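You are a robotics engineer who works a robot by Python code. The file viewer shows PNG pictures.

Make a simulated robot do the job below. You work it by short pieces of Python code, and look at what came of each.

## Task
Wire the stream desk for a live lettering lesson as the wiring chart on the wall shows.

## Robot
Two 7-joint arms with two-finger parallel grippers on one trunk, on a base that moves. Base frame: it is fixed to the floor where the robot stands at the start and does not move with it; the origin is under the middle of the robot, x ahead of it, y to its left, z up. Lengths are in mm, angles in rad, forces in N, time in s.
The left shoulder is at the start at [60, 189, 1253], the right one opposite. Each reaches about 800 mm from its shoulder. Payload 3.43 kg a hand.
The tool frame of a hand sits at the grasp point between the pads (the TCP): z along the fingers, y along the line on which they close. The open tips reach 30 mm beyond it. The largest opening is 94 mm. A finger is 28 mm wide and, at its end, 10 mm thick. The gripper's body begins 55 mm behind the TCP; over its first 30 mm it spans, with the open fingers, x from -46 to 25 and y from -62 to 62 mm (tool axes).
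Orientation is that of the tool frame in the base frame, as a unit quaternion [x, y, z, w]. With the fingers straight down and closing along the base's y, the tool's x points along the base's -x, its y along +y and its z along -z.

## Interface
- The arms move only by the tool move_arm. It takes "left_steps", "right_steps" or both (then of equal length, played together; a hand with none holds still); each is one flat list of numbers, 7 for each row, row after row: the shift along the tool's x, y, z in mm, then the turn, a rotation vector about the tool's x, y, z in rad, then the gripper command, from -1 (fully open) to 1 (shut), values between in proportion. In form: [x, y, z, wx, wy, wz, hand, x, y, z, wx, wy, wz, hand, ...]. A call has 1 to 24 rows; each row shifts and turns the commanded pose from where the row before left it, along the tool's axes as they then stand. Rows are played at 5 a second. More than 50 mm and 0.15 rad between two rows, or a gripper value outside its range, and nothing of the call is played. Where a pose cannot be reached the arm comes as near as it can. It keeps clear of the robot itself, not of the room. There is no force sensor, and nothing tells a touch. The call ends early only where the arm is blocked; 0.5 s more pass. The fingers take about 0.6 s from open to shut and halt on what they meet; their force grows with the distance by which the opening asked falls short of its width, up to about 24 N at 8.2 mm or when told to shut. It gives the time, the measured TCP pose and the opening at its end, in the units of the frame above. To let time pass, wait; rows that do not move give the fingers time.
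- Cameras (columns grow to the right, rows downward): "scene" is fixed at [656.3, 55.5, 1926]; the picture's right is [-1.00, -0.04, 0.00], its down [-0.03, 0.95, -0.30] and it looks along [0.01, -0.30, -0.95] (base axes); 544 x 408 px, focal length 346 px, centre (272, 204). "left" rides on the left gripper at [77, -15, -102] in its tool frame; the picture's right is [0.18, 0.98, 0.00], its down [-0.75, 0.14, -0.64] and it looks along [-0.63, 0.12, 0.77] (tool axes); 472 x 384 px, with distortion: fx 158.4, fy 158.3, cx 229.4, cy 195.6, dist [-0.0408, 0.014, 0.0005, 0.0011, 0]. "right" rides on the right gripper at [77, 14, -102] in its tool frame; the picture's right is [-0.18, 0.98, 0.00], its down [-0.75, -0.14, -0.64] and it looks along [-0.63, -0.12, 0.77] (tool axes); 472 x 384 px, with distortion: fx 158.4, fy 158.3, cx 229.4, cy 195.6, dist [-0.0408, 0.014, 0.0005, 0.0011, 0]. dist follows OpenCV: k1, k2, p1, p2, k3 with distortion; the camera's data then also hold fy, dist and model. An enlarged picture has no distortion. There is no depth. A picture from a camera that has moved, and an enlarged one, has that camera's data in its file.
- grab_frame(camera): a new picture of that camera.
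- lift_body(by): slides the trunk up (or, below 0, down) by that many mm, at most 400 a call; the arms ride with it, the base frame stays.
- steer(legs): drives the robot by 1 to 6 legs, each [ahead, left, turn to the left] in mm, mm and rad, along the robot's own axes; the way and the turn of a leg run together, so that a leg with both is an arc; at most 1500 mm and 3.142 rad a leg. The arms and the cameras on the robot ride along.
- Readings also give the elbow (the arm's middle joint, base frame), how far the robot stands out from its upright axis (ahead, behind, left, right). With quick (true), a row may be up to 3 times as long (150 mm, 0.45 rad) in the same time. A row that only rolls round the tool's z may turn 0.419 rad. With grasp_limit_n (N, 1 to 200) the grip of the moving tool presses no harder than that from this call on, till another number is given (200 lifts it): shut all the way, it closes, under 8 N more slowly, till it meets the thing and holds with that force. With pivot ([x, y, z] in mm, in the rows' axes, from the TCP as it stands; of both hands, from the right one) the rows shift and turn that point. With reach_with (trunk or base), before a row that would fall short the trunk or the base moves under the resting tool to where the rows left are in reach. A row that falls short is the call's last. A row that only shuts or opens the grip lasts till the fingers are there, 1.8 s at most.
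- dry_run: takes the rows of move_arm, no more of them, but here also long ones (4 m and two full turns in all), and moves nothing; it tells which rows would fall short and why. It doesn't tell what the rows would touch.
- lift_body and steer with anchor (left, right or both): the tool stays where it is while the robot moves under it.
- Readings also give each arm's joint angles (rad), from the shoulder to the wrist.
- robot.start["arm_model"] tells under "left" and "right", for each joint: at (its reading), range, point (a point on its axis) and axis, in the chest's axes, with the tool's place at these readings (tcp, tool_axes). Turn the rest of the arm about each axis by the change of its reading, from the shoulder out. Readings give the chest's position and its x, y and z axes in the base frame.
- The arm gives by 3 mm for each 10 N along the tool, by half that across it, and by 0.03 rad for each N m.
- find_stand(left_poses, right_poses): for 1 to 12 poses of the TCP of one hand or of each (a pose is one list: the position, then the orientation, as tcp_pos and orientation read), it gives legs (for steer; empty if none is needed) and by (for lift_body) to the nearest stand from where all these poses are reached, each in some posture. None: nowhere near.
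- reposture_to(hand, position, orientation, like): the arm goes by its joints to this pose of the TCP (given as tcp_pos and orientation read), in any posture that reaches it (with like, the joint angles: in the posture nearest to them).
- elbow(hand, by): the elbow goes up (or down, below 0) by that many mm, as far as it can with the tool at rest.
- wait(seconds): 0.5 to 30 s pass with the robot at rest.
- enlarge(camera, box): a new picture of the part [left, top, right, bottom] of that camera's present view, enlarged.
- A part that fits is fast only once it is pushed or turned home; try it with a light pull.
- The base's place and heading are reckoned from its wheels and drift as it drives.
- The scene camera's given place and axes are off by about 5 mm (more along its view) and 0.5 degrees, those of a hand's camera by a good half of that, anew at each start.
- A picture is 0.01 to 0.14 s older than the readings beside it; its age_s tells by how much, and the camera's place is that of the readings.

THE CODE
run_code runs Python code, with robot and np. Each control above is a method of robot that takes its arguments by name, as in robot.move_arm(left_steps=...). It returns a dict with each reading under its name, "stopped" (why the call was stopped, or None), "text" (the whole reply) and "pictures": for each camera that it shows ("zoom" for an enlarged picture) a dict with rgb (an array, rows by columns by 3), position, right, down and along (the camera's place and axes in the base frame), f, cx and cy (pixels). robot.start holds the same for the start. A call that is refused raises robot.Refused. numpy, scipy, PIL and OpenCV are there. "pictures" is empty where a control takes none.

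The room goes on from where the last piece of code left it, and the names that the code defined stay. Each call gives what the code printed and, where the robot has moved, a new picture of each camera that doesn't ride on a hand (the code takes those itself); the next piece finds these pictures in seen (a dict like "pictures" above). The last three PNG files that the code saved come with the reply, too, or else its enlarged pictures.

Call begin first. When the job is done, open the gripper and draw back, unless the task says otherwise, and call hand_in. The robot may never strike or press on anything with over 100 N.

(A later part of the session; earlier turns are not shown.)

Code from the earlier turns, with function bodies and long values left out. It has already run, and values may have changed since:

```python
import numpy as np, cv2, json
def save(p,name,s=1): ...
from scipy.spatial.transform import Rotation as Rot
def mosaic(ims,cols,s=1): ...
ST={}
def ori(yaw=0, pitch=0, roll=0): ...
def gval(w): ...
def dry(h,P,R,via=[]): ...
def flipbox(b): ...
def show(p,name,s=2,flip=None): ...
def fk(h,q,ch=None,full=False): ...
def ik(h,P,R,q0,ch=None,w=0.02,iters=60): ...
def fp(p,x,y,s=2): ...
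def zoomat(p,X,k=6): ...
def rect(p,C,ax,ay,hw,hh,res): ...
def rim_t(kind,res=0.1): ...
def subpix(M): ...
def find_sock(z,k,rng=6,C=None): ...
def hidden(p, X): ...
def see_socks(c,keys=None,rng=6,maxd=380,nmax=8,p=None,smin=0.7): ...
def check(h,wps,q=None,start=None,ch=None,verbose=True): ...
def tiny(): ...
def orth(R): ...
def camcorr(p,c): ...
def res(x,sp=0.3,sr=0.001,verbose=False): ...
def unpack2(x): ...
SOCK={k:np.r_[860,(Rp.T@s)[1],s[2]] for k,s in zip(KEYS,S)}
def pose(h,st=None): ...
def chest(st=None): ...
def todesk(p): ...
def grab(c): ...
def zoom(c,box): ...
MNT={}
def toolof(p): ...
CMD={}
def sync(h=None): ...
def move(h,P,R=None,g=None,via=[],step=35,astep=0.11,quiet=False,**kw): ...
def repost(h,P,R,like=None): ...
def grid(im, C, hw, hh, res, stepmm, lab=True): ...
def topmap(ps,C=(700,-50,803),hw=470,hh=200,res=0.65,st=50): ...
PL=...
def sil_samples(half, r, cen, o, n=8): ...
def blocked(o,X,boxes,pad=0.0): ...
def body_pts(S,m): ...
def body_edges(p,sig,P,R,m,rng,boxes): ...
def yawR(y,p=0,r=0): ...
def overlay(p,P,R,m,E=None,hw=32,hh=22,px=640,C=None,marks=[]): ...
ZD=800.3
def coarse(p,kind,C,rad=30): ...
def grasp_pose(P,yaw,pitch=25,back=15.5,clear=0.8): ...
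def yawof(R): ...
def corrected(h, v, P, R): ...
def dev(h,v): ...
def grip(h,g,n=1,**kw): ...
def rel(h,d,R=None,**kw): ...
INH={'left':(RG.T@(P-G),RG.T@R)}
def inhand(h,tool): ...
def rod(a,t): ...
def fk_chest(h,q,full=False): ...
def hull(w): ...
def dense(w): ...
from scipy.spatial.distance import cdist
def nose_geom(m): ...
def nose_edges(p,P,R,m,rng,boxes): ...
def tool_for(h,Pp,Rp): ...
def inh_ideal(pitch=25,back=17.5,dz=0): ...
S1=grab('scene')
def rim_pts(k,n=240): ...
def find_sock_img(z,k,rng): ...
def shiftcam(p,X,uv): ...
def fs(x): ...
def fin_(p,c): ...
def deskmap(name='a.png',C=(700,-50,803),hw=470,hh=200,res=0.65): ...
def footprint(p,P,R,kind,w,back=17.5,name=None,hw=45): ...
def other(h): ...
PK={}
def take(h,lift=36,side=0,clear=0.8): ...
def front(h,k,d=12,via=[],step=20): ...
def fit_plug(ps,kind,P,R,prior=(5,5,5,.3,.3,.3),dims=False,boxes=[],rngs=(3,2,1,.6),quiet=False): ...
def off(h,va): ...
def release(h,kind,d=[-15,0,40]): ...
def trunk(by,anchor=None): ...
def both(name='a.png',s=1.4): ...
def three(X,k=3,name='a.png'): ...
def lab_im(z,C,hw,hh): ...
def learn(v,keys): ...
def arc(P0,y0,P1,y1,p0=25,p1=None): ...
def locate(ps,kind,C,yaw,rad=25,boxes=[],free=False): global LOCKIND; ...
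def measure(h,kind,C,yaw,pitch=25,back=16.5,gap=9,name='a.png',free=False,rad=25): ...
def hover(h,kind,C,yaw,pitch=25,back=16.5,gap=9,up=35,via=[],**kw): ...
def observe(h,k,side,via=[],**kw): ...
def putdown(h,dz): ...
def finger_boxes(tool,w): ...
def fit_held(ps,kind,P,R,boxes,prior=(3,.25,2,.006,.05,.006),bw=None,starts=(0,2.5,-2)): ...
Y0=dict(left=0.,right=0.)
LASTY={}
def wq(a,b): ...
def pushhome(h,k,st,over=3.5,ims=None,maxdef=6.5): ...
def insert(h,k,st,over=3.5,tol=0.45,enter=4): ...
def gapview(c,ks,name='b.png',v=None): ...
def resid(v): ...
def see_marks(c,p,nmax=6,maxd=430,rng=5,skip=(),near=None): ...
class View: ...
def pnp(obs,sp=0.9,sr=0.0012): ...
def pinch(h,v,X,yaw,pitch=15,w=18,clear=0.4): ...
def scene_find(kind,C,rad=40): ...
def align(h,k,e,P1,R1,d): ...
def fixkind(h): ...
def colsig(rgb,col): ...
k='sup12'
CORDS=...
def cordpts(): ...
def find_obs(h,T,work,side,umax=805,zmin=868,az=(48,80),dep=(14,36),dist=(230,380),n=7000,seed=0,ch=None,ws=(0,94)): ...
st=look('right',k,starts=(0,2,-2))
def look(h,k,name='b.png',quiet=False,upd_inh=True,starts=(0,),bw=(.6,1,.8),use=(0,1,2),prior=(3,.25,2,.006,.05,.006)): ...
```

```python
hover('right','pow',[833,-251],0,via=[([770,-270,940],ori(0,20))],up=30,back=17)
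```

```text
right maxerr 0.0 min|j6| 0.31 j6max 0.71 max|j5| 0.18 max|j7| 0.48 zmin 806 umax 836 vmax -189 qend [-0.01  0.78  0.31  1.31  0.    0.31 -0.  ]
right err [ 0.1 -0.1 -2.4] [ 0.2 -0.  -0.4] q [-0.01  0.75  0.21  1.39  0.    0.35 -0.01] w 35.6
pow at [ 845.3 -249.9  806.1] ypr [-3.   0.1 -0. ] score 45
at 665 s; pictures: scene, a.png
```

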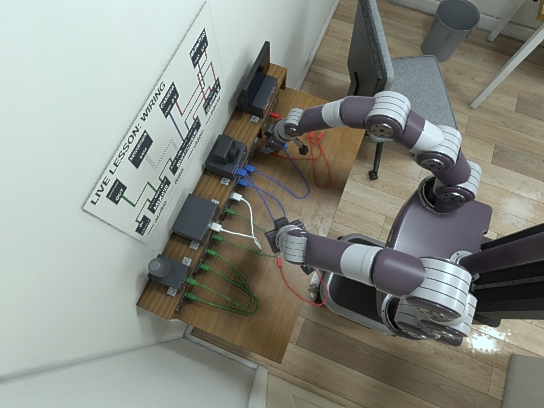

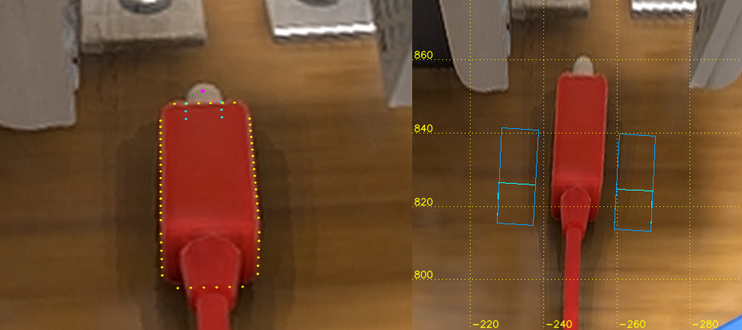

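```python
take('right',lift=0);fixkind('right');rel('right',[-14,0,30],step=12,quiet=True)
k='sw12'
front('right',k,d=12,step=12)
observe('right',k,1,zmin=900)
st=look('right',k,starts=(0,2,-2));print(LASTY)
```

```text
right width 21.9
to go [ 0.4 -0.  -2.9]
right width 11.7
pow
right maxerr 0.0 min|j6| 0.32 j6max 0.36 max|j5| 0.13 max|j7| 0.21 zmin 838 umax 828 vmax -139 qend [-0.12  0.71  0.27  1.37 -0.13  0.36  0.21]
right err [-0.2  1.8 -1.1] [0.1 0.1 0. ] q [-0.12  0.72  0.23  1.41 -0.13  0.35  0.22] w 11.7
obs [758. -63. 968.] yaw/pitch [-62.  51.] w 0 az/dep/L [ 55.  23. 322.] q [-0.1   0.49  0.31  1.56  1.38  0.71 -2.05]
left maxerr 0.0 min|j6| 0.60 j6max 0.70 max|j5| 1.39 max|j7| 2.06 zmin 948 umax 820 vmax 180 qend [-0.1   0.51  0.27  1.59  1.39  0.7  -2.06]
left err [-0.6 -0.9 -0.8] [-0.2  0.1 -0.1] q [-0.1   0.39  0.5   1.45  1.35  0.71 -2.02] w 0.2
right pnp ['swScr*', 'swCam*', 'sup19', 'swDisk*', 'sup12*'] [ 0.  -0.2 -0.9 -0.2 -1.7 -0.1] res 0.11
left pnp ['sw12', 'swCam*', 'camV*', 'swDisk*', 'swAud*'] [ 0.4  0.6 -0.9  0.6  0.5  0.4] res 0.15
held: shift [ 0.45 -0.26 -0.28] turn [-0.   0.4 -0.2] n [6, 3, 13] [0, 2, 13] tip-sock [-11.03  -0.84   0.4 ] ypr [-0.3  0.4 -0. ] gap 21.0
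{'right': -0.31, 'left': -0.02}
at 673 s; pictures: scene, b.png
```

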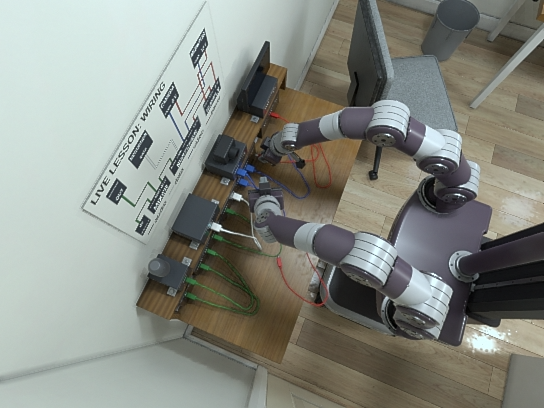

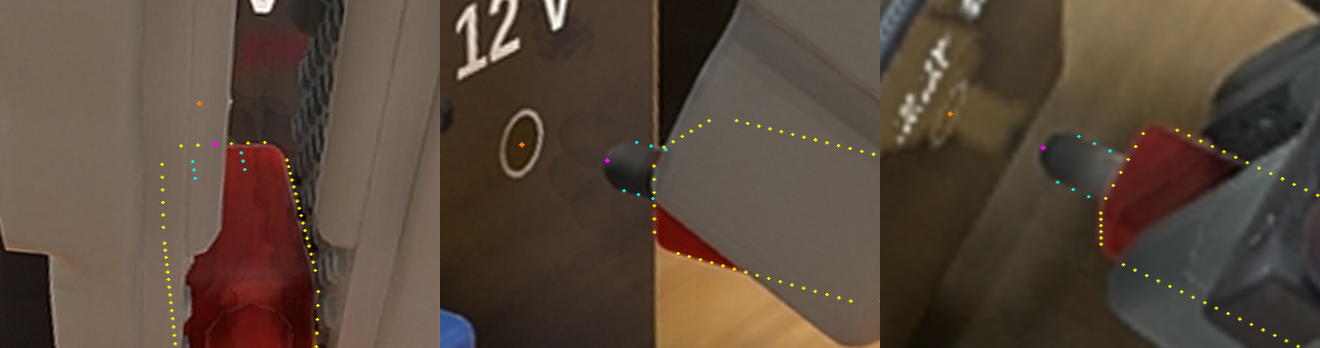

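```python
print(k, st if not isinstance(st,dict) else list(st.keys()))
insert('right',k,st)
```

```text
sw12 (array([-11.028,  -0.84 ,   0.402]), array([ 838.973, -201.729,  841.947]), array([[ 1.   ,  0.005,  0.007],
       [-0.005,  1.   ,  0.   ],
       [-0.007, -0.   ,  1.   ]]), <View object at 0x7f0df814b9d0>, <View object at 0x7f0df814b250>)
held: shift [ 0.28 -0.26 -0.64] turn [-0.  -1.3 -0.2] n [5, 3, 13] [0, 1, 13] tip-sock [-3.27 -0.25  0.03] ypr [-0.2 -0.9 -0.1] gap 13.3
held: shift [-0.27 -0.21  0.17] turn [-0.  -1.  -0.1] n [6, 2, 13] [0, 0, 13] tip-sock [2.02 0.39 1.02] ypr [-0.3 -1.8 -0.1] gap 8.0
defl [-1.6  0.7  0.4]
held: shift [-0.03  0.   -0.14] turn [ 0. -0.  0.] n [4, 2, 3] [0, 0, 0] tip-sock [9.68 0.51 0.87] ypr [-0.  -1.5 -0. ] gap 0.3
defl -3.6
held: shift [-0.03  0.   -0.07] turn [ 0.  -0.1  0. ] n [3, 2, 3] [0, 0, 0] tip-sock [9.73 0.59 1.01] ypr [-0.1 -2.1  0. ] gap 0.3
pull defl 1.3
sw12 HOME
at 678 s; pictures: scene, b.png
```

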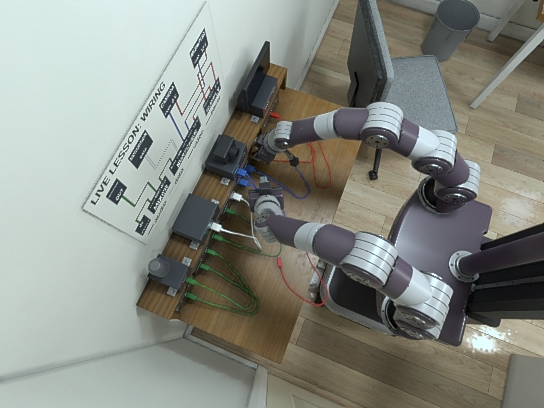

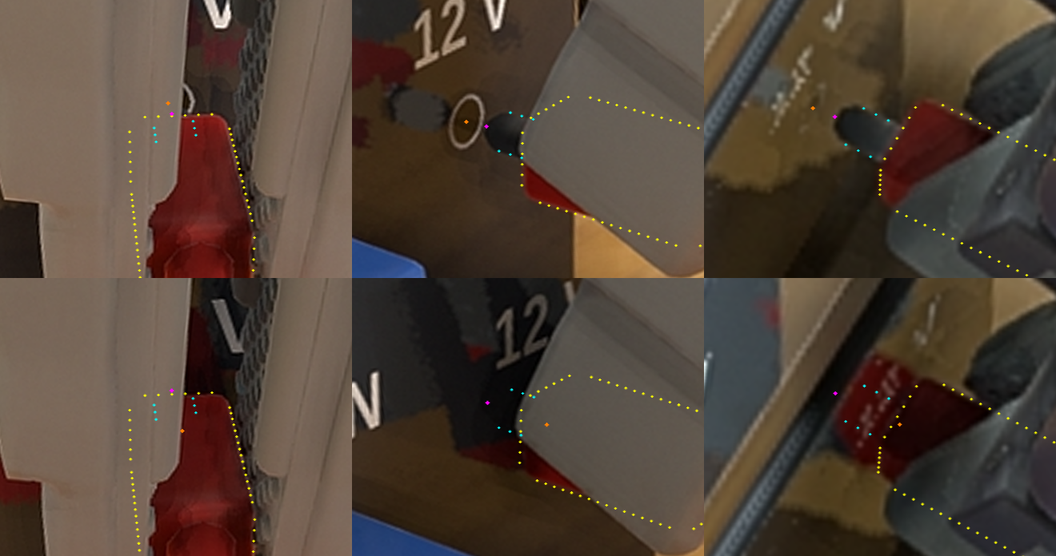

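```python
import inspect
release('right','pow')
print(pose('right'),pose('left'))
gapview('left',['sw12'])
```

```text
right width 24.8
(array([ 814.56 , -199.972,  909.9  ]), array([[-0.906, -0.001,  0.424],
       [-0.001,  1.   ,  0.001],
       [-0.424,  0.001, -0.906]])) (array([758.903, -64.136, 968.1  ]), array([[-0.297,  0.88 ,  0.371],
       [ 0.553,  0.475, -0.684],
       [-0.778,  0.003, -0.628]]))
at 679 s; pictures: scene, b.png
```

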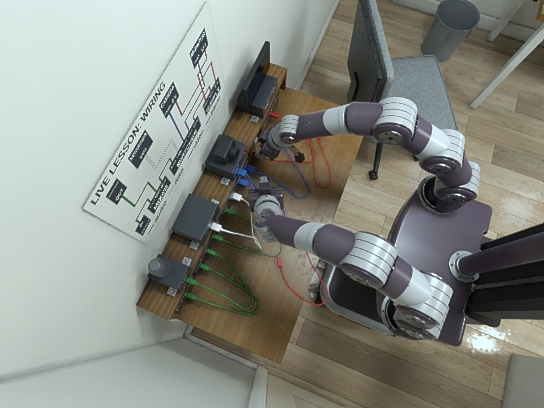

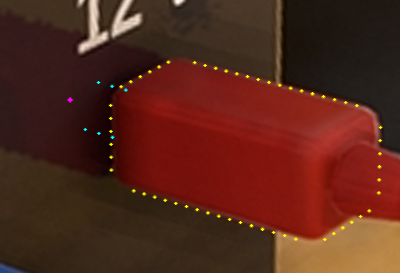

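```python
print(ST['left_joint angles'],ST['right_joint angles'],chest())
```

```text
[-0.105, 0.387, 0.497, 1.452, 1.354, 0.709, -2.019] [-0.119, 0.679, 0.187, 1.388, -0.103, 0.456, 0.188] (array([ 199.26 ,  -61.263, 1041.7  ]), array([[ 1.   ,  0.013,  0.002],
       [-0.013,  1.   ,  0.   ],
       [-0.002,  0.   ,  1.   ]]))
at 679 s; pictures: none, as the robot has not moved
```

```python
wl=[((735,-50,1010),CMD['left'][1])]+arc((735,-50,1010),-62,(640,300,1040),0,51,15)
check('left',wl)
wr=[((770,-215,970),ori(0,20)),((600,-420,1020),ori(0,10))]
check('right',wr)
```

```text
left maxerr 0.0 min|j6| 0.55 j6max 0.84 max|j5| 1.36 max|j7| 2.03 zmin 962 umax 812 vmax 362 qend [ 0.5   0.22  0.08  1.77  0.16  0.84 -0.58]
right maxerr 0.0 min|j6| 0.49 j6max 0.84 max|j5| 0.11 max|j7| 0.57 zmin 895 umax 825 vmax -141 qend [ 0.49  0.18  0.11  1.86  0.11  0.84 -0.57]
at 679 s; pictures: none, as the robot has not moved
```

```python
move('left',*wl[-1],via=wl[:-1]);move('right',*wr[-1],via=wr[:-1])
deskmap(C=(690,-170,803),hw=360,hh=195,res=0.6)
```

```text
left err [ 1.4  0.5 -0.5] [0.2 0.2 0.1] q [ 0.5   0.17  0.17  1.72  0.17  0.86 -0.58] w 0.2
right err [-0.9  2.3 -3. ] [-0.4  0.4 -0.3] q [ 0.5   0.14  0.17  1.81  0.12  0.87 -0.59] w 24.8
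at 685 s; pictures: scene, a.png
```

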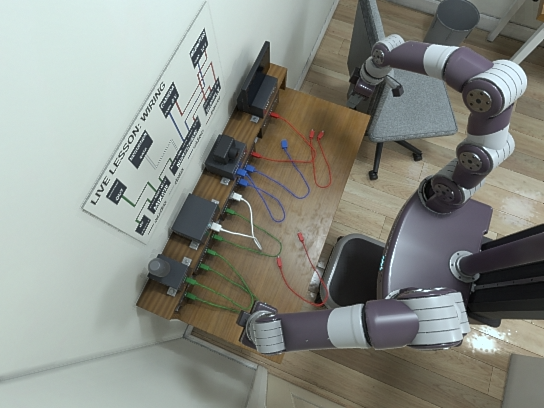

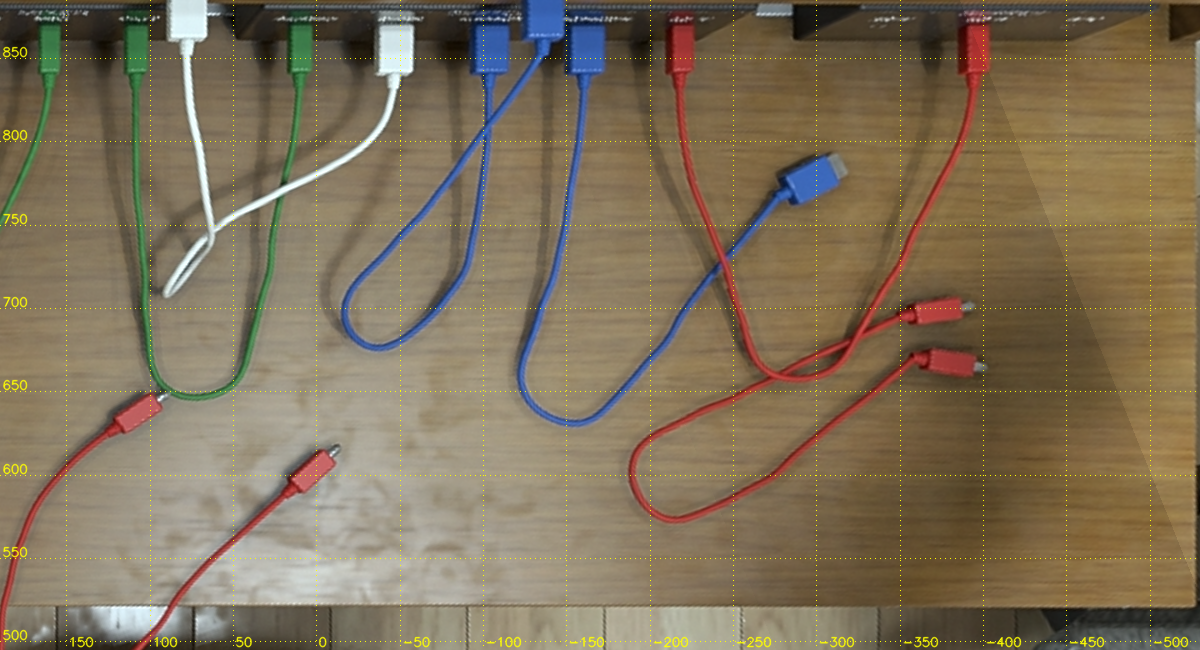

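```python
trunk(110)
C=scene_find('pow',(699,-373),rad=14)
for pit in (25,20):
    P=np.array([C[0],C[1],ZD+6])+yawR(-85)@[14,0,0];G,RG=grasp_pose(P,-85,pit,16.5)
    via=arc(CMD['right'][0],0,G+[0,0,110],-85,10,pit)
    check('right',via+[(G,RG)])
```

```text
chest [ 199.  -60. 1151.] L [ 641.  299. 1151.] R [ 601. -423. 1132.]
scene [ 697.8 -367.9  806.2]
right maxerr 0.0 min|j6| 0.44 j6max 0.82 max|j5| 0.90 max|j7| 2.24 zmin 806 umax 758 vmax -203 qend [ 0.03  0.92  0.43  1.36 -0.9   0.56  2.24]
right maxerr 0.0 min|j6| 0.48 j6max 0.82 max|j5| 0.75 max|j7| 2.08 zmin 805 umax 759 vmax -213 qend [ 0.07  0.91  0.41  1.37 -0.75  0.51  2.08]
at 687 s; pictures: scene, 2568_zoom.png
```

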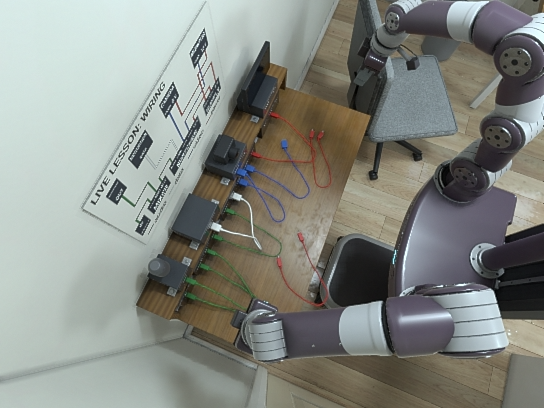

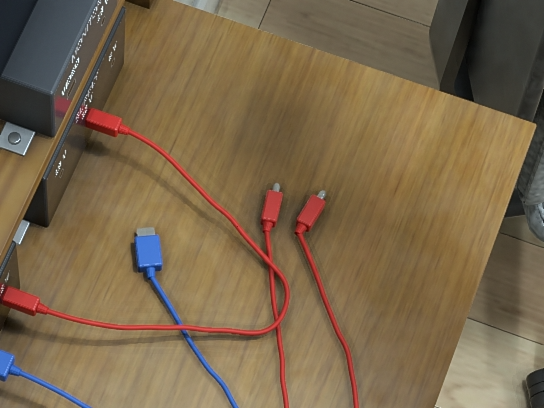

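```python
C=np.array([698,-371.,806]);pit=22
P=np.array([C[0],C[1],ZD+6])+yawR(-83)@[14,0,0];G,RG=grasp_pose(P,-83,pit,16.5)
via=arc(CMD['right'][0],0,G+[0,0,110],-83,10,pit)
hover('right','pow',C,-83,pitch=pit,back=16.5,gap=8,via=via,rad=14)
print(PK['right']['P'],yawof(PK['right']['R']),PK['right']['kind'])
```

```text
right maxerr 0.0 min|j6| 0.45 j6max 0.81 max|j5| 0.84 max|j7| 2.13 zmin 805 umax 758 vmax -211 qend [ 0.06  0.9   0.43  1.37 -0.84  0.51  2.13]
right err [ 0.8 -1.1  0.3] [-0.1 -0.3  0.1] q [ 0.05  0.76  0.5   1.38 -0.76  0.56  2.04] w 35.0
pow2 at [ 700.3 -380.9  806.7] ypr [-81.2   0.1   0.2] score 39
[ 700.325 -380.913  806.686] -81.15743855542429 pow2
at 691 s; pictures: scene, a.png
```

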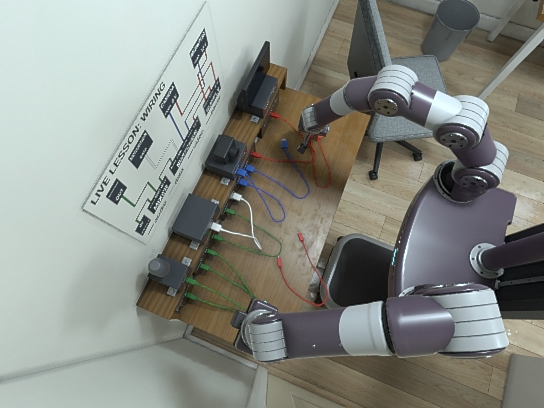

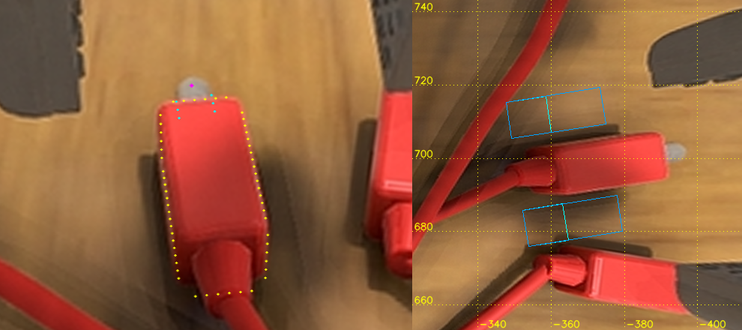

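```python
take('right',lift=0);fixkind('right')
rel('right',[0,0,22],step=8,quiet=True)
rel('right',[-45,0,28],step=10)
p=grab('right');zoomat(S1,[660,-300,803],3);
save(p['rgb'],'a.png')
```

```text
right width 20.0
to go [ 0.6 -0.5 -4.4]
right width 11.8
pow
right err [ 1.2 -0.5 -0.1] [-0.1 -0.3  0. ] q [ 0.06  0.57  0.62  1.54 -0.9   0.48  2.17] w 11.8
at 697 s; pictures: scene, a.png
```

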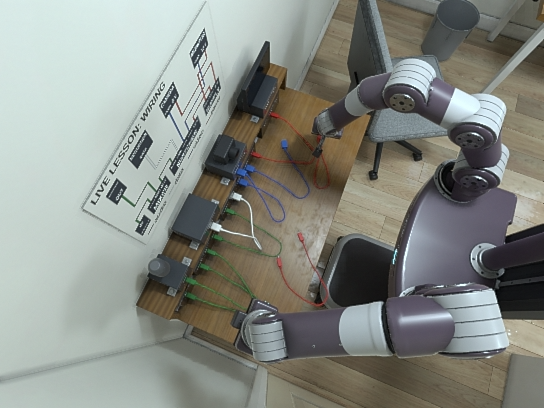

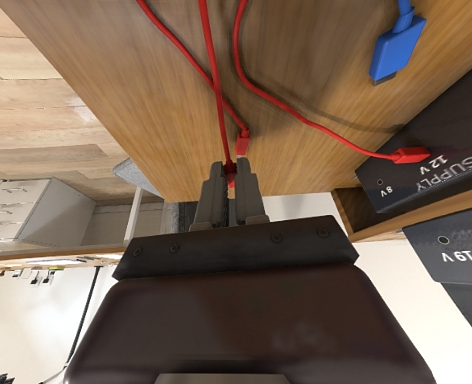

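```python
P0=CMD['right'][0];y0=yawof(PK['right']['R']);print(P0)
P1=P0+[10,5,35]
w=[(P1,CMD['right'][1])]+arc(P1,y0,(765,-318,900),0,22,22)
check('right',w)
move('right',*w[-1],via=w[:-1],step=15,astep=0.08)
trunk(-90,anchor='both')
zoomat(S1,[680,-300,803],3);
```

```text
[ 652.137 -353.577  882.883]
right maxerr 0.0 min|j6| 0.10 j6max 0.53 max|j5| 1.03 max|j7| 2.13 zmin 872 umax 787 vmax -198 qend [ 0.14  0.78  0.32  1.49  0.36  0.17 -0.5 ]
right err [-0.4 -0.9  0.3] [ 0.  -0.2  0.2] q [ 0.14  1.   -0.12  1.77  0.43  0.13 -0.56] w 11.8
chest [ 198.  -61. 1120.] L [ 640.  301. 1149.] R [ 766. -317.  899.]
at 703 s; pictures: scene, 2590_zoom.png
```

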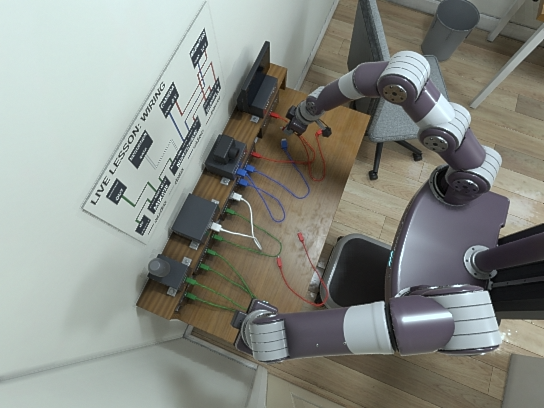

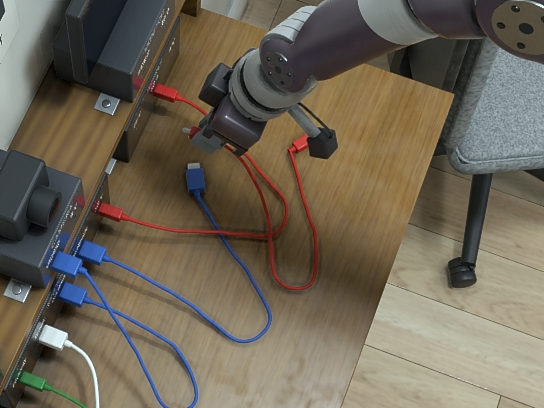

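```python
print(ST['text'][:400] if 'text' in ST else '')
print(ST['left_joint angles'],ST['right_joint angles'])
trunk(-80,anchor='right')
print(ST['left_joint angles'],ST['right_joint angles'])
Tt=tool_for('right',SOCK['sup19']-[22,0,0],np.eye(3));check('right',[((800,-316,885),Tt[1]),Tt,(Tt[0]+[25,0,0],Tt[1])])
```

```text
t: 703.0
left_tcp_pos: [702.0, 72.5, 1149.3]
left_orientation: [0.167, 0.977, -0.021, 0.13]
left_grip_width: 0.2
left_joint angles: [0.501, 0.176, 0.103, 1.681, 0.15, 0.951, -0.564]
left_elbow: [389.8, 49.2, 1419.3]
left hand out of reach, approached as far as the arm can: row 1
right_tcp_pos: [616.6, -551.6, 899.4]
right_orientation: [0.166, 0.968, -0.032, 0.186]
right_grip_width: 11.8
right_join
[0.501, 0.176, 0.103, 1.681, 0.15, 0.951, -0.564] [0.136, 0.932, -0.143, 1.794, 0.297, 0.188, -0.428]
chest [ 198.  -62. 1041.] L [ 641.  302. 1071.] R [ 765. -317.  900.]
[0.503, 0.204, 0.047, 1.712, 0.152, 0.948, -0.565] [0.138, 0.777, -0.19, 1.81, 0.152, 0.372, -0.279]
right maxerr 0.0 min|j6| 0.41 j6max 0.54 max|j5| 0.13 max|j7| 0.26 zmin 840 umax 858 vmax -254 qend [ 0.12  0.83  0.25  1.15  0.1   0.54 -0.2 ]
at 705 s; pictures: scene
```

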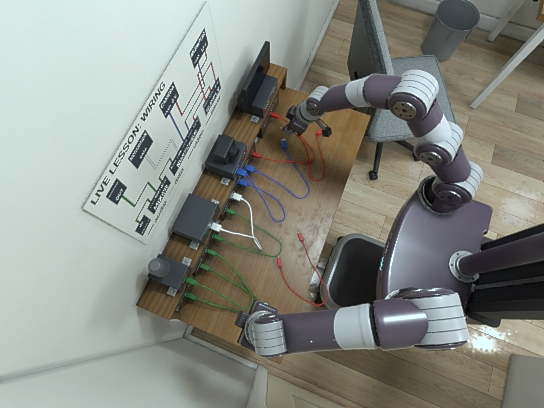

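```python
k='sup19'
front('right',k,d=12,via=[((800,-316,885),Tt[1])],step=12)
Tt2=tool_for('right',SOCK[k]-[20,0,0],np.eye(3))
o=find_obs('left',SOCK[k]-[10,0,0],Tt2,+1,zmin=880)
yw=yawof(-o[1]);pt=np.degrees(np.arccos(-o[1][2,2]))
wl=[((650,280,1040),ori(0,20))]+arc((650,280,1040),0,o[0]+[-20,30,60],yw,20,pt)+[o[:2]]
check('left',wl)
```

```text
right maxerr 0.0 min|j6| 0.41 j6max 0.45 max|j5| 0.13 max|j7| 0.26 zmin 840 umax 833 vmax -254 qend [ 0.12  0.75  0.24  1.31  0.12  0.45 -0.23]
right err [-0.5 -2.7  0.4] [ 0.  -0.2  0.2] q [ 0.12  0.96 -0.2   1.58  0.12  0.42 -0.22] w 11.8
obs [ 710. -145.  913.] yaw/pitch [-91.  42.] w 0 az/dep/L [ 63.  16. 349.] q [-0.28  0.69  0.27  1.36  0.98  0.88 -1.98]
left maxerr 0.0 min|j6| 0.61 j6max 0.95 max|j5| 0.98 max|j7| 1.99 zmin 891 umax 773 vmax 353 qend [-0.28  0.7   0.26  1.36  0.98  0.88 -1.99]
at 707 s; pictures: scene
```

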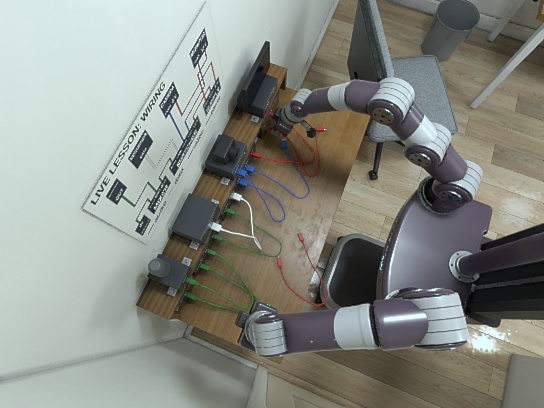

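```python
move('left',o[0],o[1],g=gval(o[2]),via=wl[:-1])
st=look('right',k,starts=(0,2,-2))
```

```text
left err [1.1 2.5 1.5] [ 0.   0.1 -0.2] q [-0.28  0.65  0.34  1.32  0.99  0.87 -1.98] w 0.2
right pnp ['sw12*', 'sup8', 'swScr*'] [-0.6 -1.2  0.1  0.6  0.1  1.4] res 0.03
left pnp ['sup19', 'sw12*', 'swScr*', 'cam8'] [ 0.1  0.2 -1.   0.3 -0.  -0.6] res 0.11
held: shift [ 2.13 -0.13 -0.39] turn [-0.   0.2 -0.1] n [6, 10, 14] [0, 9, 11] tip-sock [-10.95   1.77  -1.39] ypr [0.2 0.5 0. ] gap 20.9
at 711 s; pictures: scene, b.png
```

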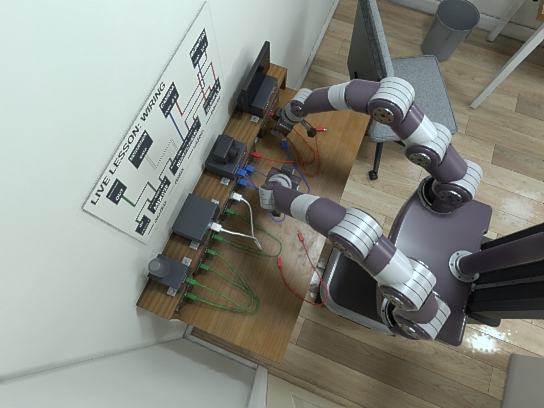

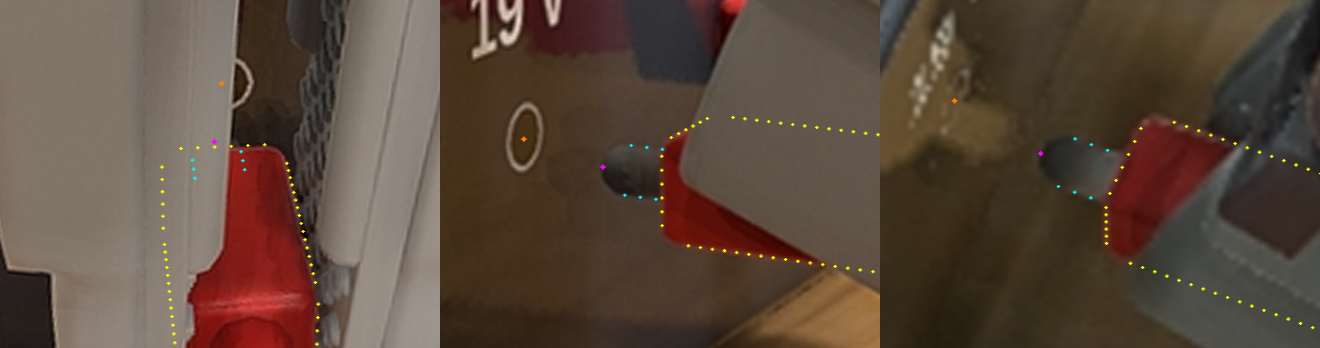

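```python
insert('right',k,st)
```

```text
held: shift [ 0.18 -0.12 -0.19] turn [-0.  -0.2 -0.1] n [6, 10, 14] [0, 8, 13] tip-sock [-3.29  0.34  0.15] ypr [0.3 0.1 0.1] gap 13.3
held: shift [-0.12 -0.09 -0.09] turn [ 0.  -0.4 -0.1] n [5, 10, 14] [0, 7, 13] tip-sock [1.63 0.29 0.44] ypr [0.4 0.1 0.2] gap 8.4
defl [-2.1  0.   0.5]
Traceback (most recent call last):
  File "code147", line 1, in <module>
    insert('right',k,st)
    ~~~~~~^^^^^^^^^^^^^^
  File "code71", line 28, in insert
    if st[0][0]<1.9: save(np.vstack(ims),'b.png');raise RuntimeError('nose did not enter')
                                                  ^^^^^^^^^^^^^^^^^^^^^^^^^^^^^^^^^^^^^^^^
RuntimeError: nose did not enter
at 714 s; pictures: scene, b.png
```

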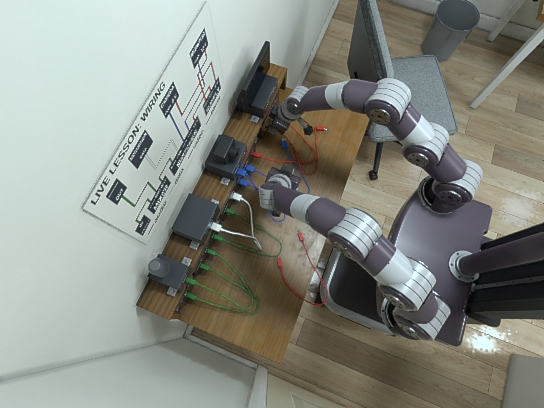

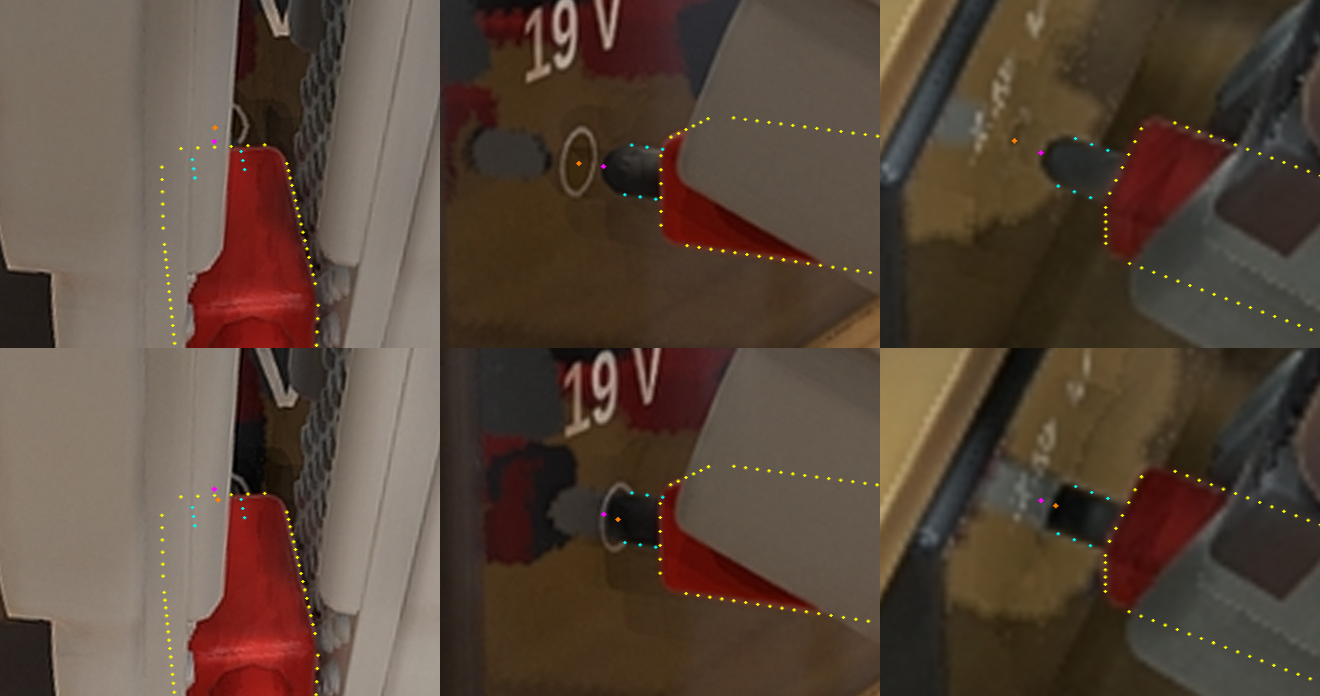

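```python
rel('right',[2.5,0,0],step=1.5,quiet=True);st=look('right',k,quiet=True);print('defl',np.round(off('right',st[3])-PK['right']['o0'],1))
```

```text
held: shift [-0.09 -0.16  0.02] turn [-0.   0.  -0.1] n [4, 10, 14] [0, 5, 11] tip-sock [2.86 0.32 0.46] ypr [0.3 0.2 0.2] gap 7.1
defl [-3.2  0.2  0.6]
at 715 s; pictures: scene, b.png
```

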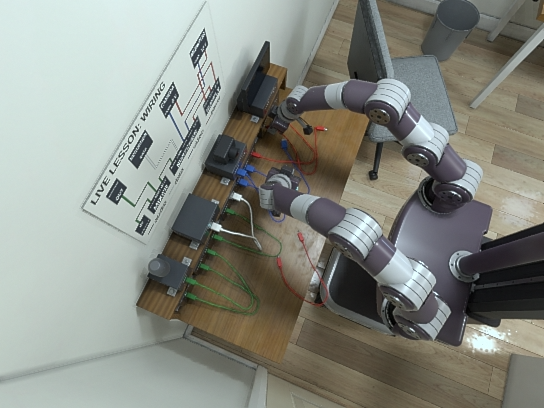

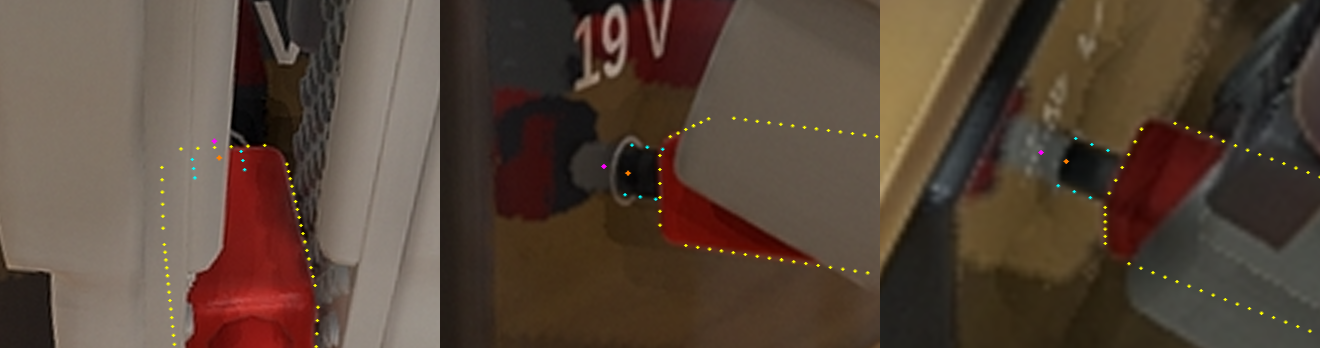

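```python
rel('right',[2.0,0,-0.3],step=1.5,quiet=True);st=look('right',k,quiet=True);print('defl',np.round(off('right',st[3])-PK['right']['o0'],1))
```

```text
held: shift [-0.02 -0.01  0.05] turn [ 0.  -0.7 -0. ] n [5, 10, 14] [0, 1, 7] tip-sock [4.11 0.5  0.8 ] ypr [ 0.4 -0.4  0.2] gap 5.9
defl [-3.9  0.1  0.9]
at 716 s; pictures: scene, b.png
```

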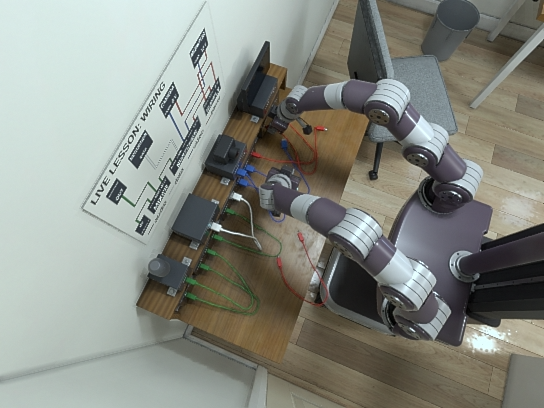

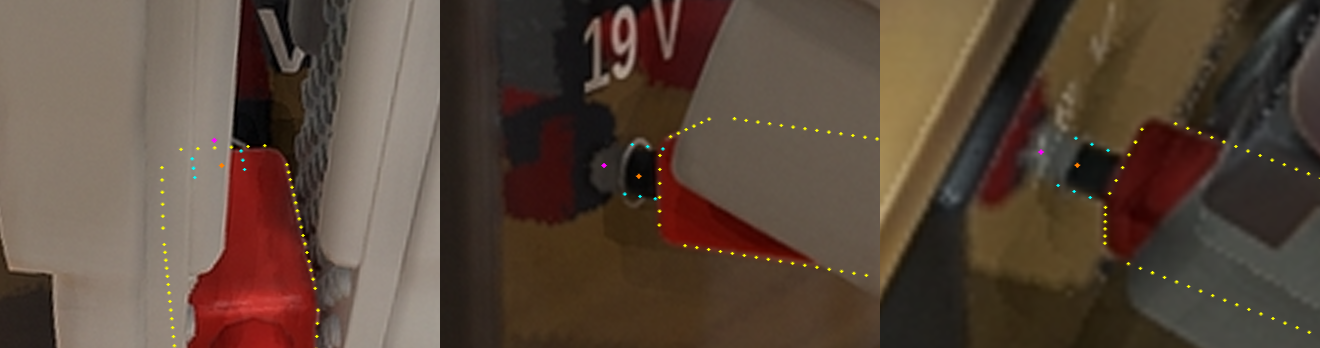

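```python
for i in range(3):
    rel('right',[2.0,0,-0.1],step=1.5,quiet=True);st=look('right',k,quiet=True);df=off('right',st[3])-PK['right']['o0'];print('defl',np.round(df,1))
    if df[0]<-5.5 or 860-st[1][0]<1.0: break
```

```text
held: shift [-0.01  0.08 -0.08] turn [ 0. -0.  0.] n [5, 10, 14] [0, 0, 5] tip-sock [5.19 0.49 0.77] ypr [ 0.4 -0.5  0.2] gap 4.8
defl [-4.8  0.1  1. ]
held: shift [ 0.    0.07 -0.01] turn [-0.   0.1  0. ] n [5, 10, 14] [0, 0, 0] tip-sock [7.92 0.59 0.68] ypr [ 0.5 -0.4  0.2] gap 2.1
defl [-4.1  0.1  1.1]
held: shift [-0.01  0.07 -0.02] turn [-0.   0.3  0. ] n [2, 7, 3] [0, 0, 0] tip-sock [9.61 0.51 0.57] ypr [ 0.6 -0.2  0.2] gap 0.4
defl [-4.4 -0.   1.1]
at 718 s; pictures: scene, b.png
```

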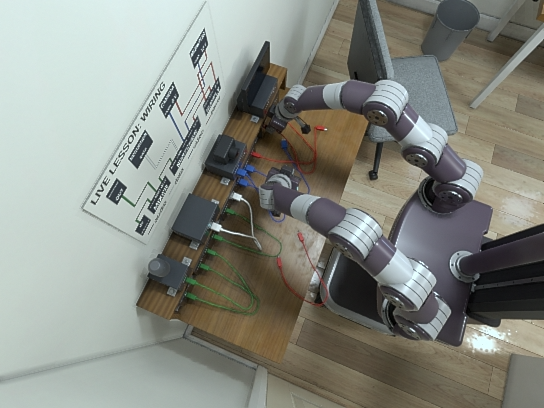

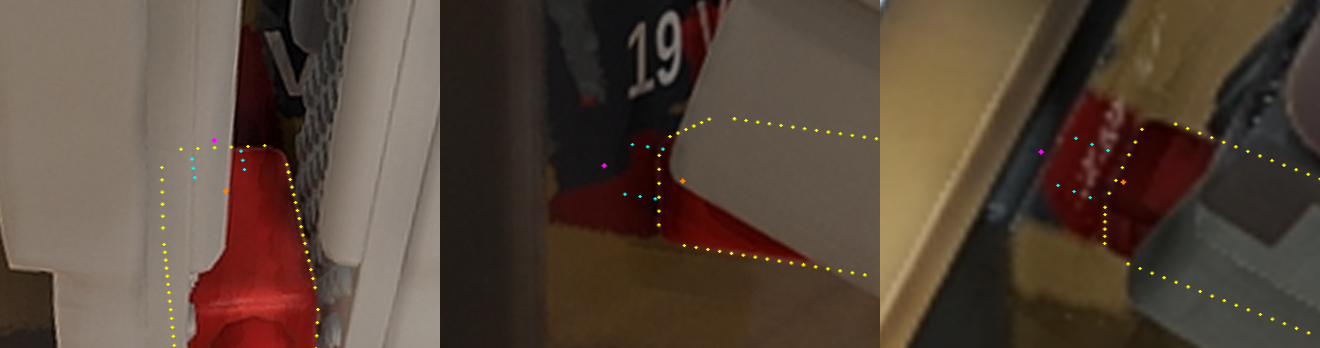

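```python
pushhome('right',k,st,over=5.0)
release('right','pow')
gapview('left',['sup19','sup12'])
```

```text
held: shift [-0.02  0.05 -0.  ] turn [0.  0.2 0. ] n [3, 7, 4] [0, 0, 0] tip-sock [9.56 0.67 0.61] ypr [ 0.4 -0.2  0.2] gap 0.4
defl -5.4
held: shift [-0.02  0.06  0.09] turn [ 0. -0.  0.] n [3, 7, 3] [0, 0, 0] tip-sock [9.61 0.53 0.88] ypr [ 0.5 -1.2  0.1] gap 0.4
pull defl 1.1
sup19 HOME
right width 25.2
at 721 s; pictures: scene, b.png
```

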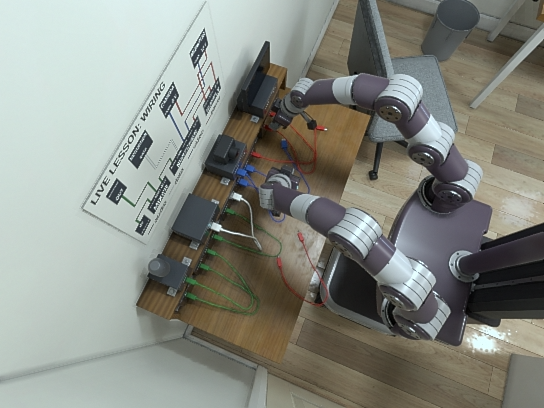

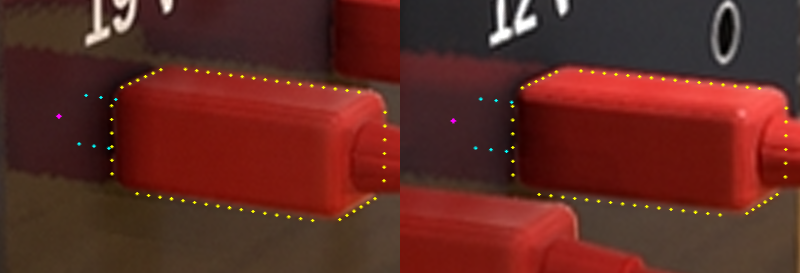

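```python
wr=[((770,-330,950),ori(0,20)),((600,-430,1020),ori(0,10))]
check('right',wr);move('right',*wr[-1],via=wr[:-1])
v=View('left',quiet=True);z=v.at([870,-370,960],2.2);save(z['rgb'],'b.png')
Pl=CMD['left'][0]
wl=[(Pl+[-20,30,70],CMD['left'][1])]+arc(Pl+[-20,30,70],yw,(650,300,1030),0,pt,15)
check('left',wl);move('left',*wl[-1],via=wl[:-1])
deskmap(C=(690,-170,803),hw=360,hh=195,res=0.6)
```

```text
right maxerr 0.0 min|j6| 0.55 j6max 0.86 max|j5| 0.13 max|j7| 0.60 zmin 892 umax 826 vmax -259 qend [ 0.51  0.19  0.11  1.83  0.12  0.86 -0.6 ]
right err [ 1.5  0.9 -0.1] [-0.1  0.1 -0.1] q [ 0.52  0.35 -0.21  2.01  0.12  0.84 -0.6 ] w 25.2
left maxerr 8.6 min|j6| 0.65 j6max 0.95 max|j5| 0.97 max|j7| 1.96 zmin 903 umax 768 vmax 362 qend [ 0.49  0.26  0.09  1.74  0.16  0.83 -0.57]
left err [1.9 3.5 0.5] [ 0.3  0.4 -0.2] q [ 0.48  0.22  0.14  1.72  0.17  0.83 -0.56] w 0.2
at 728 s; pictures: scene, b.png, a.png
```

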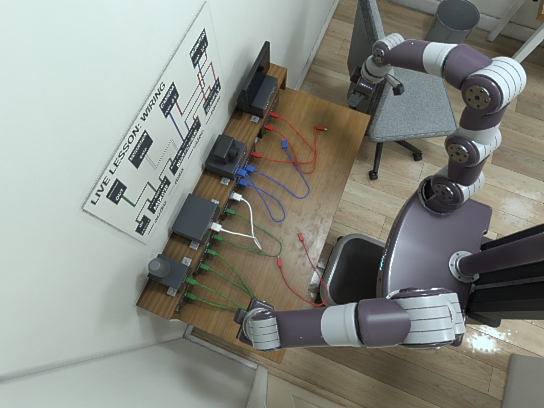

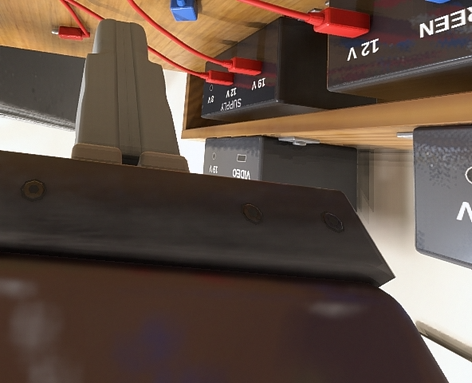

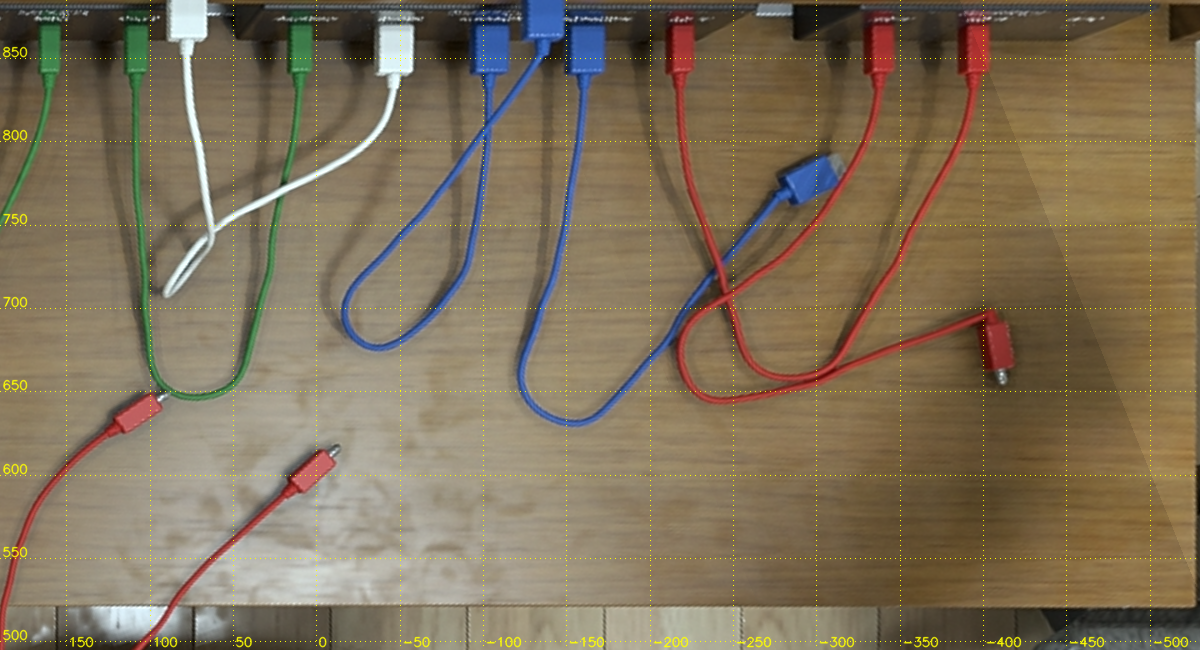

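```python
trunk(80)
C=np.array([678,-407.,806])
pit=10;yw2=8
P=np.array([C[0],C[1],ZD+6])+yawR(yw2)@[14,0,0];G,RG=grasp_pose(P,yw2,pit,19)
w=[(G+[0,0,110],RG),(G,RG),(G+[0,0,15],RG)]+arc(G+[0,0,15],yw2,(635,-455,G[2]+15),88,pit,pit)
check('right',w)
```

```text
chest [ 198.  -62. 1118.] L [ 650.  297. 1108.] R [ 599. -429. 1098.]
right maxerr 0.0 min|j6| 0.29 j6max 0.81 max|j5| 0.38 max|j7| 2.30 zmin 803 umax 708 vmax -345 qend [ 0.55  0.8   0.38  1.39  0.24  0.67 -2.3 ]
at 730 s; pictures: scene
```

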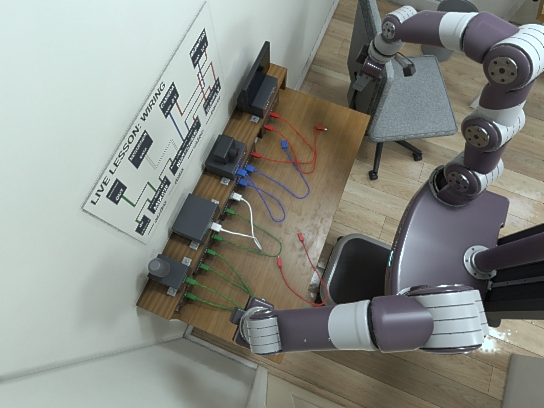

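```python
move('right',G+[0,0,35],RG,g=gval(36),via=[(G+[0,0,110],RG)])
va=View('right',quiet=True,nmax=3);za=va.at([C[0],C[1],806],2.5)
P,R=locate([za],'pow',C,-172,rad=20,boxes=finger_boxes(va.tool(),ST['right_grip_width']))
Pr=P+R@[-27.8,0,0];Rr=R@yawR(180)
PK['right']=dict(P=Pr,R=Rr,va=va,kind=LOCKIND,pitch=10,back=18,gap=10)
save(np.hstack([overlay(za,P,R,PL[LOCKIND],hw=30,hh=24,px=550),footprint(za,Pr,Rr,'pow',23,18)]),'a.png',.75)
```

```text
right err [-0.5  1.4 -3. ] [-0.   0.3 -0. ] q [ 0.4   0.83  0.04  1.82  0.31  0.31 -0.84] w 36.0
pow at [ 668.2 -407.7  806.1] ypr [-168.5    0.     0.5] score 33
at 732 s; pictures: scene, a.png
```

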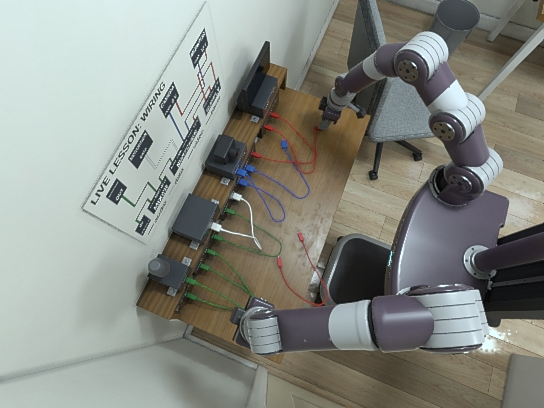

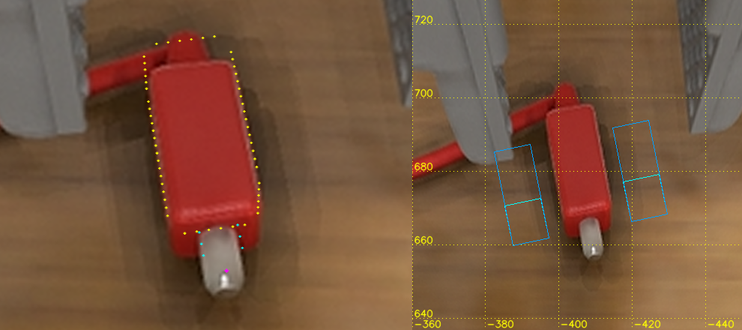

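```python
PK['right']['back']=19.5
take('right',lift=0)
rel('right',[0,0,12],step=8,quiet=True)
P0=CMD['right'][0];w=arc(P0,yawof(Rr),(636,-455,P0[2]),90,10,10)
e,_=check('right',w);assert e<3
move('right',*w[-1],via=w[:-1],step=12,astep=0.09)
putdown('right',11)
zoomat(S1,[680,-340,803],3);
```

```text
right width 23.0
to go [ 0.1 -0.8 -3.3]
right width 12.1
right maxerr 0.0 min|j6| 0.31 j6max 0.67 max|j5| 0.40 max|j7| 2.33 zmin 813 umax 710 vmax -345 qend [ 0.55  0.82  0.35  1.4   0.24  0.67 -2.33]
right err [-0.9  1.6 -1.7] [-0.1 -0.   0.3] q [ 0.55  0.94  0.11  1.56  0.25  0.65 -2.34] w 12.1
right width 21.9
at 742 s; pictures: scene, 2790_zoom.png
```

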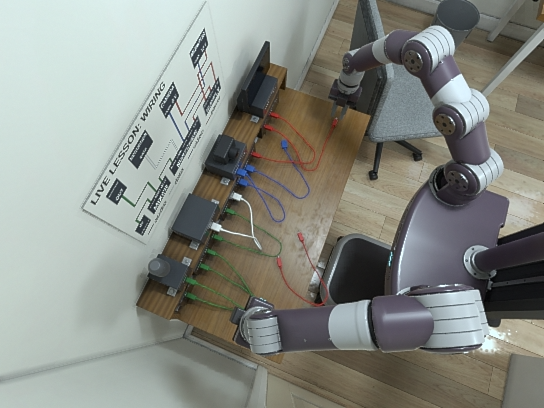

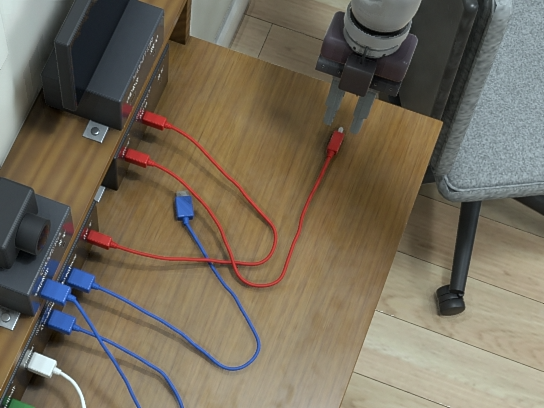

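```python
C=scene_find('pow',(601,4),rad=20);pit=22
P=np.array([C[0],C[1],ZD+6])+yawR(-48)@[14,0,0];G,RG=grasp_pose(P,-48,pit,17)
P0=CMD['right'][0];P1=P0+[-10,30,90]
via=[(P1,CMD['right'][1])]+arc(P1,90,(600,-260,980),10,10,10)+arc((600,-260,980),10,G+[0,0,110],-48,10,pit)
check('right',via+[(G,RG)])
# the later carry
G1=G+[0,0,45]
w=[(G1,RG)]+arc(G1,-48,(620,-150,885),-75,pit)+arc((620,-150,885),-75,(670,-330,890),-65,pit)+arc((670,-330,890),-65,(765,-426,890),0,pit)
e,q=check('right',via+[(G,RG)],verbose=False)
check('right',w,q=q,start=(G,RG))
```

```text
scene [601.4   4.5 806.2]
right maxerr 0.0 min|j6| 0.29 j6max 0.84 max|j5| 0.68 max|j7| 2.31 zmin 805 umax 697 vmax 145 qend [-0.86  0.83  0.38  1.46 -0.68  0.63  2.28]
right maxerr 0.0 min|j6| 0.14 j6max 0.69 max|j5| 1.04 max|j7| 2.37 zmin 820 umax 787 vmax 145 qend [ 0.37  0.79  0.31  1.36  0.43  0.35 -0.76]
at 742 s; pictures: 2792_zoom.png
```

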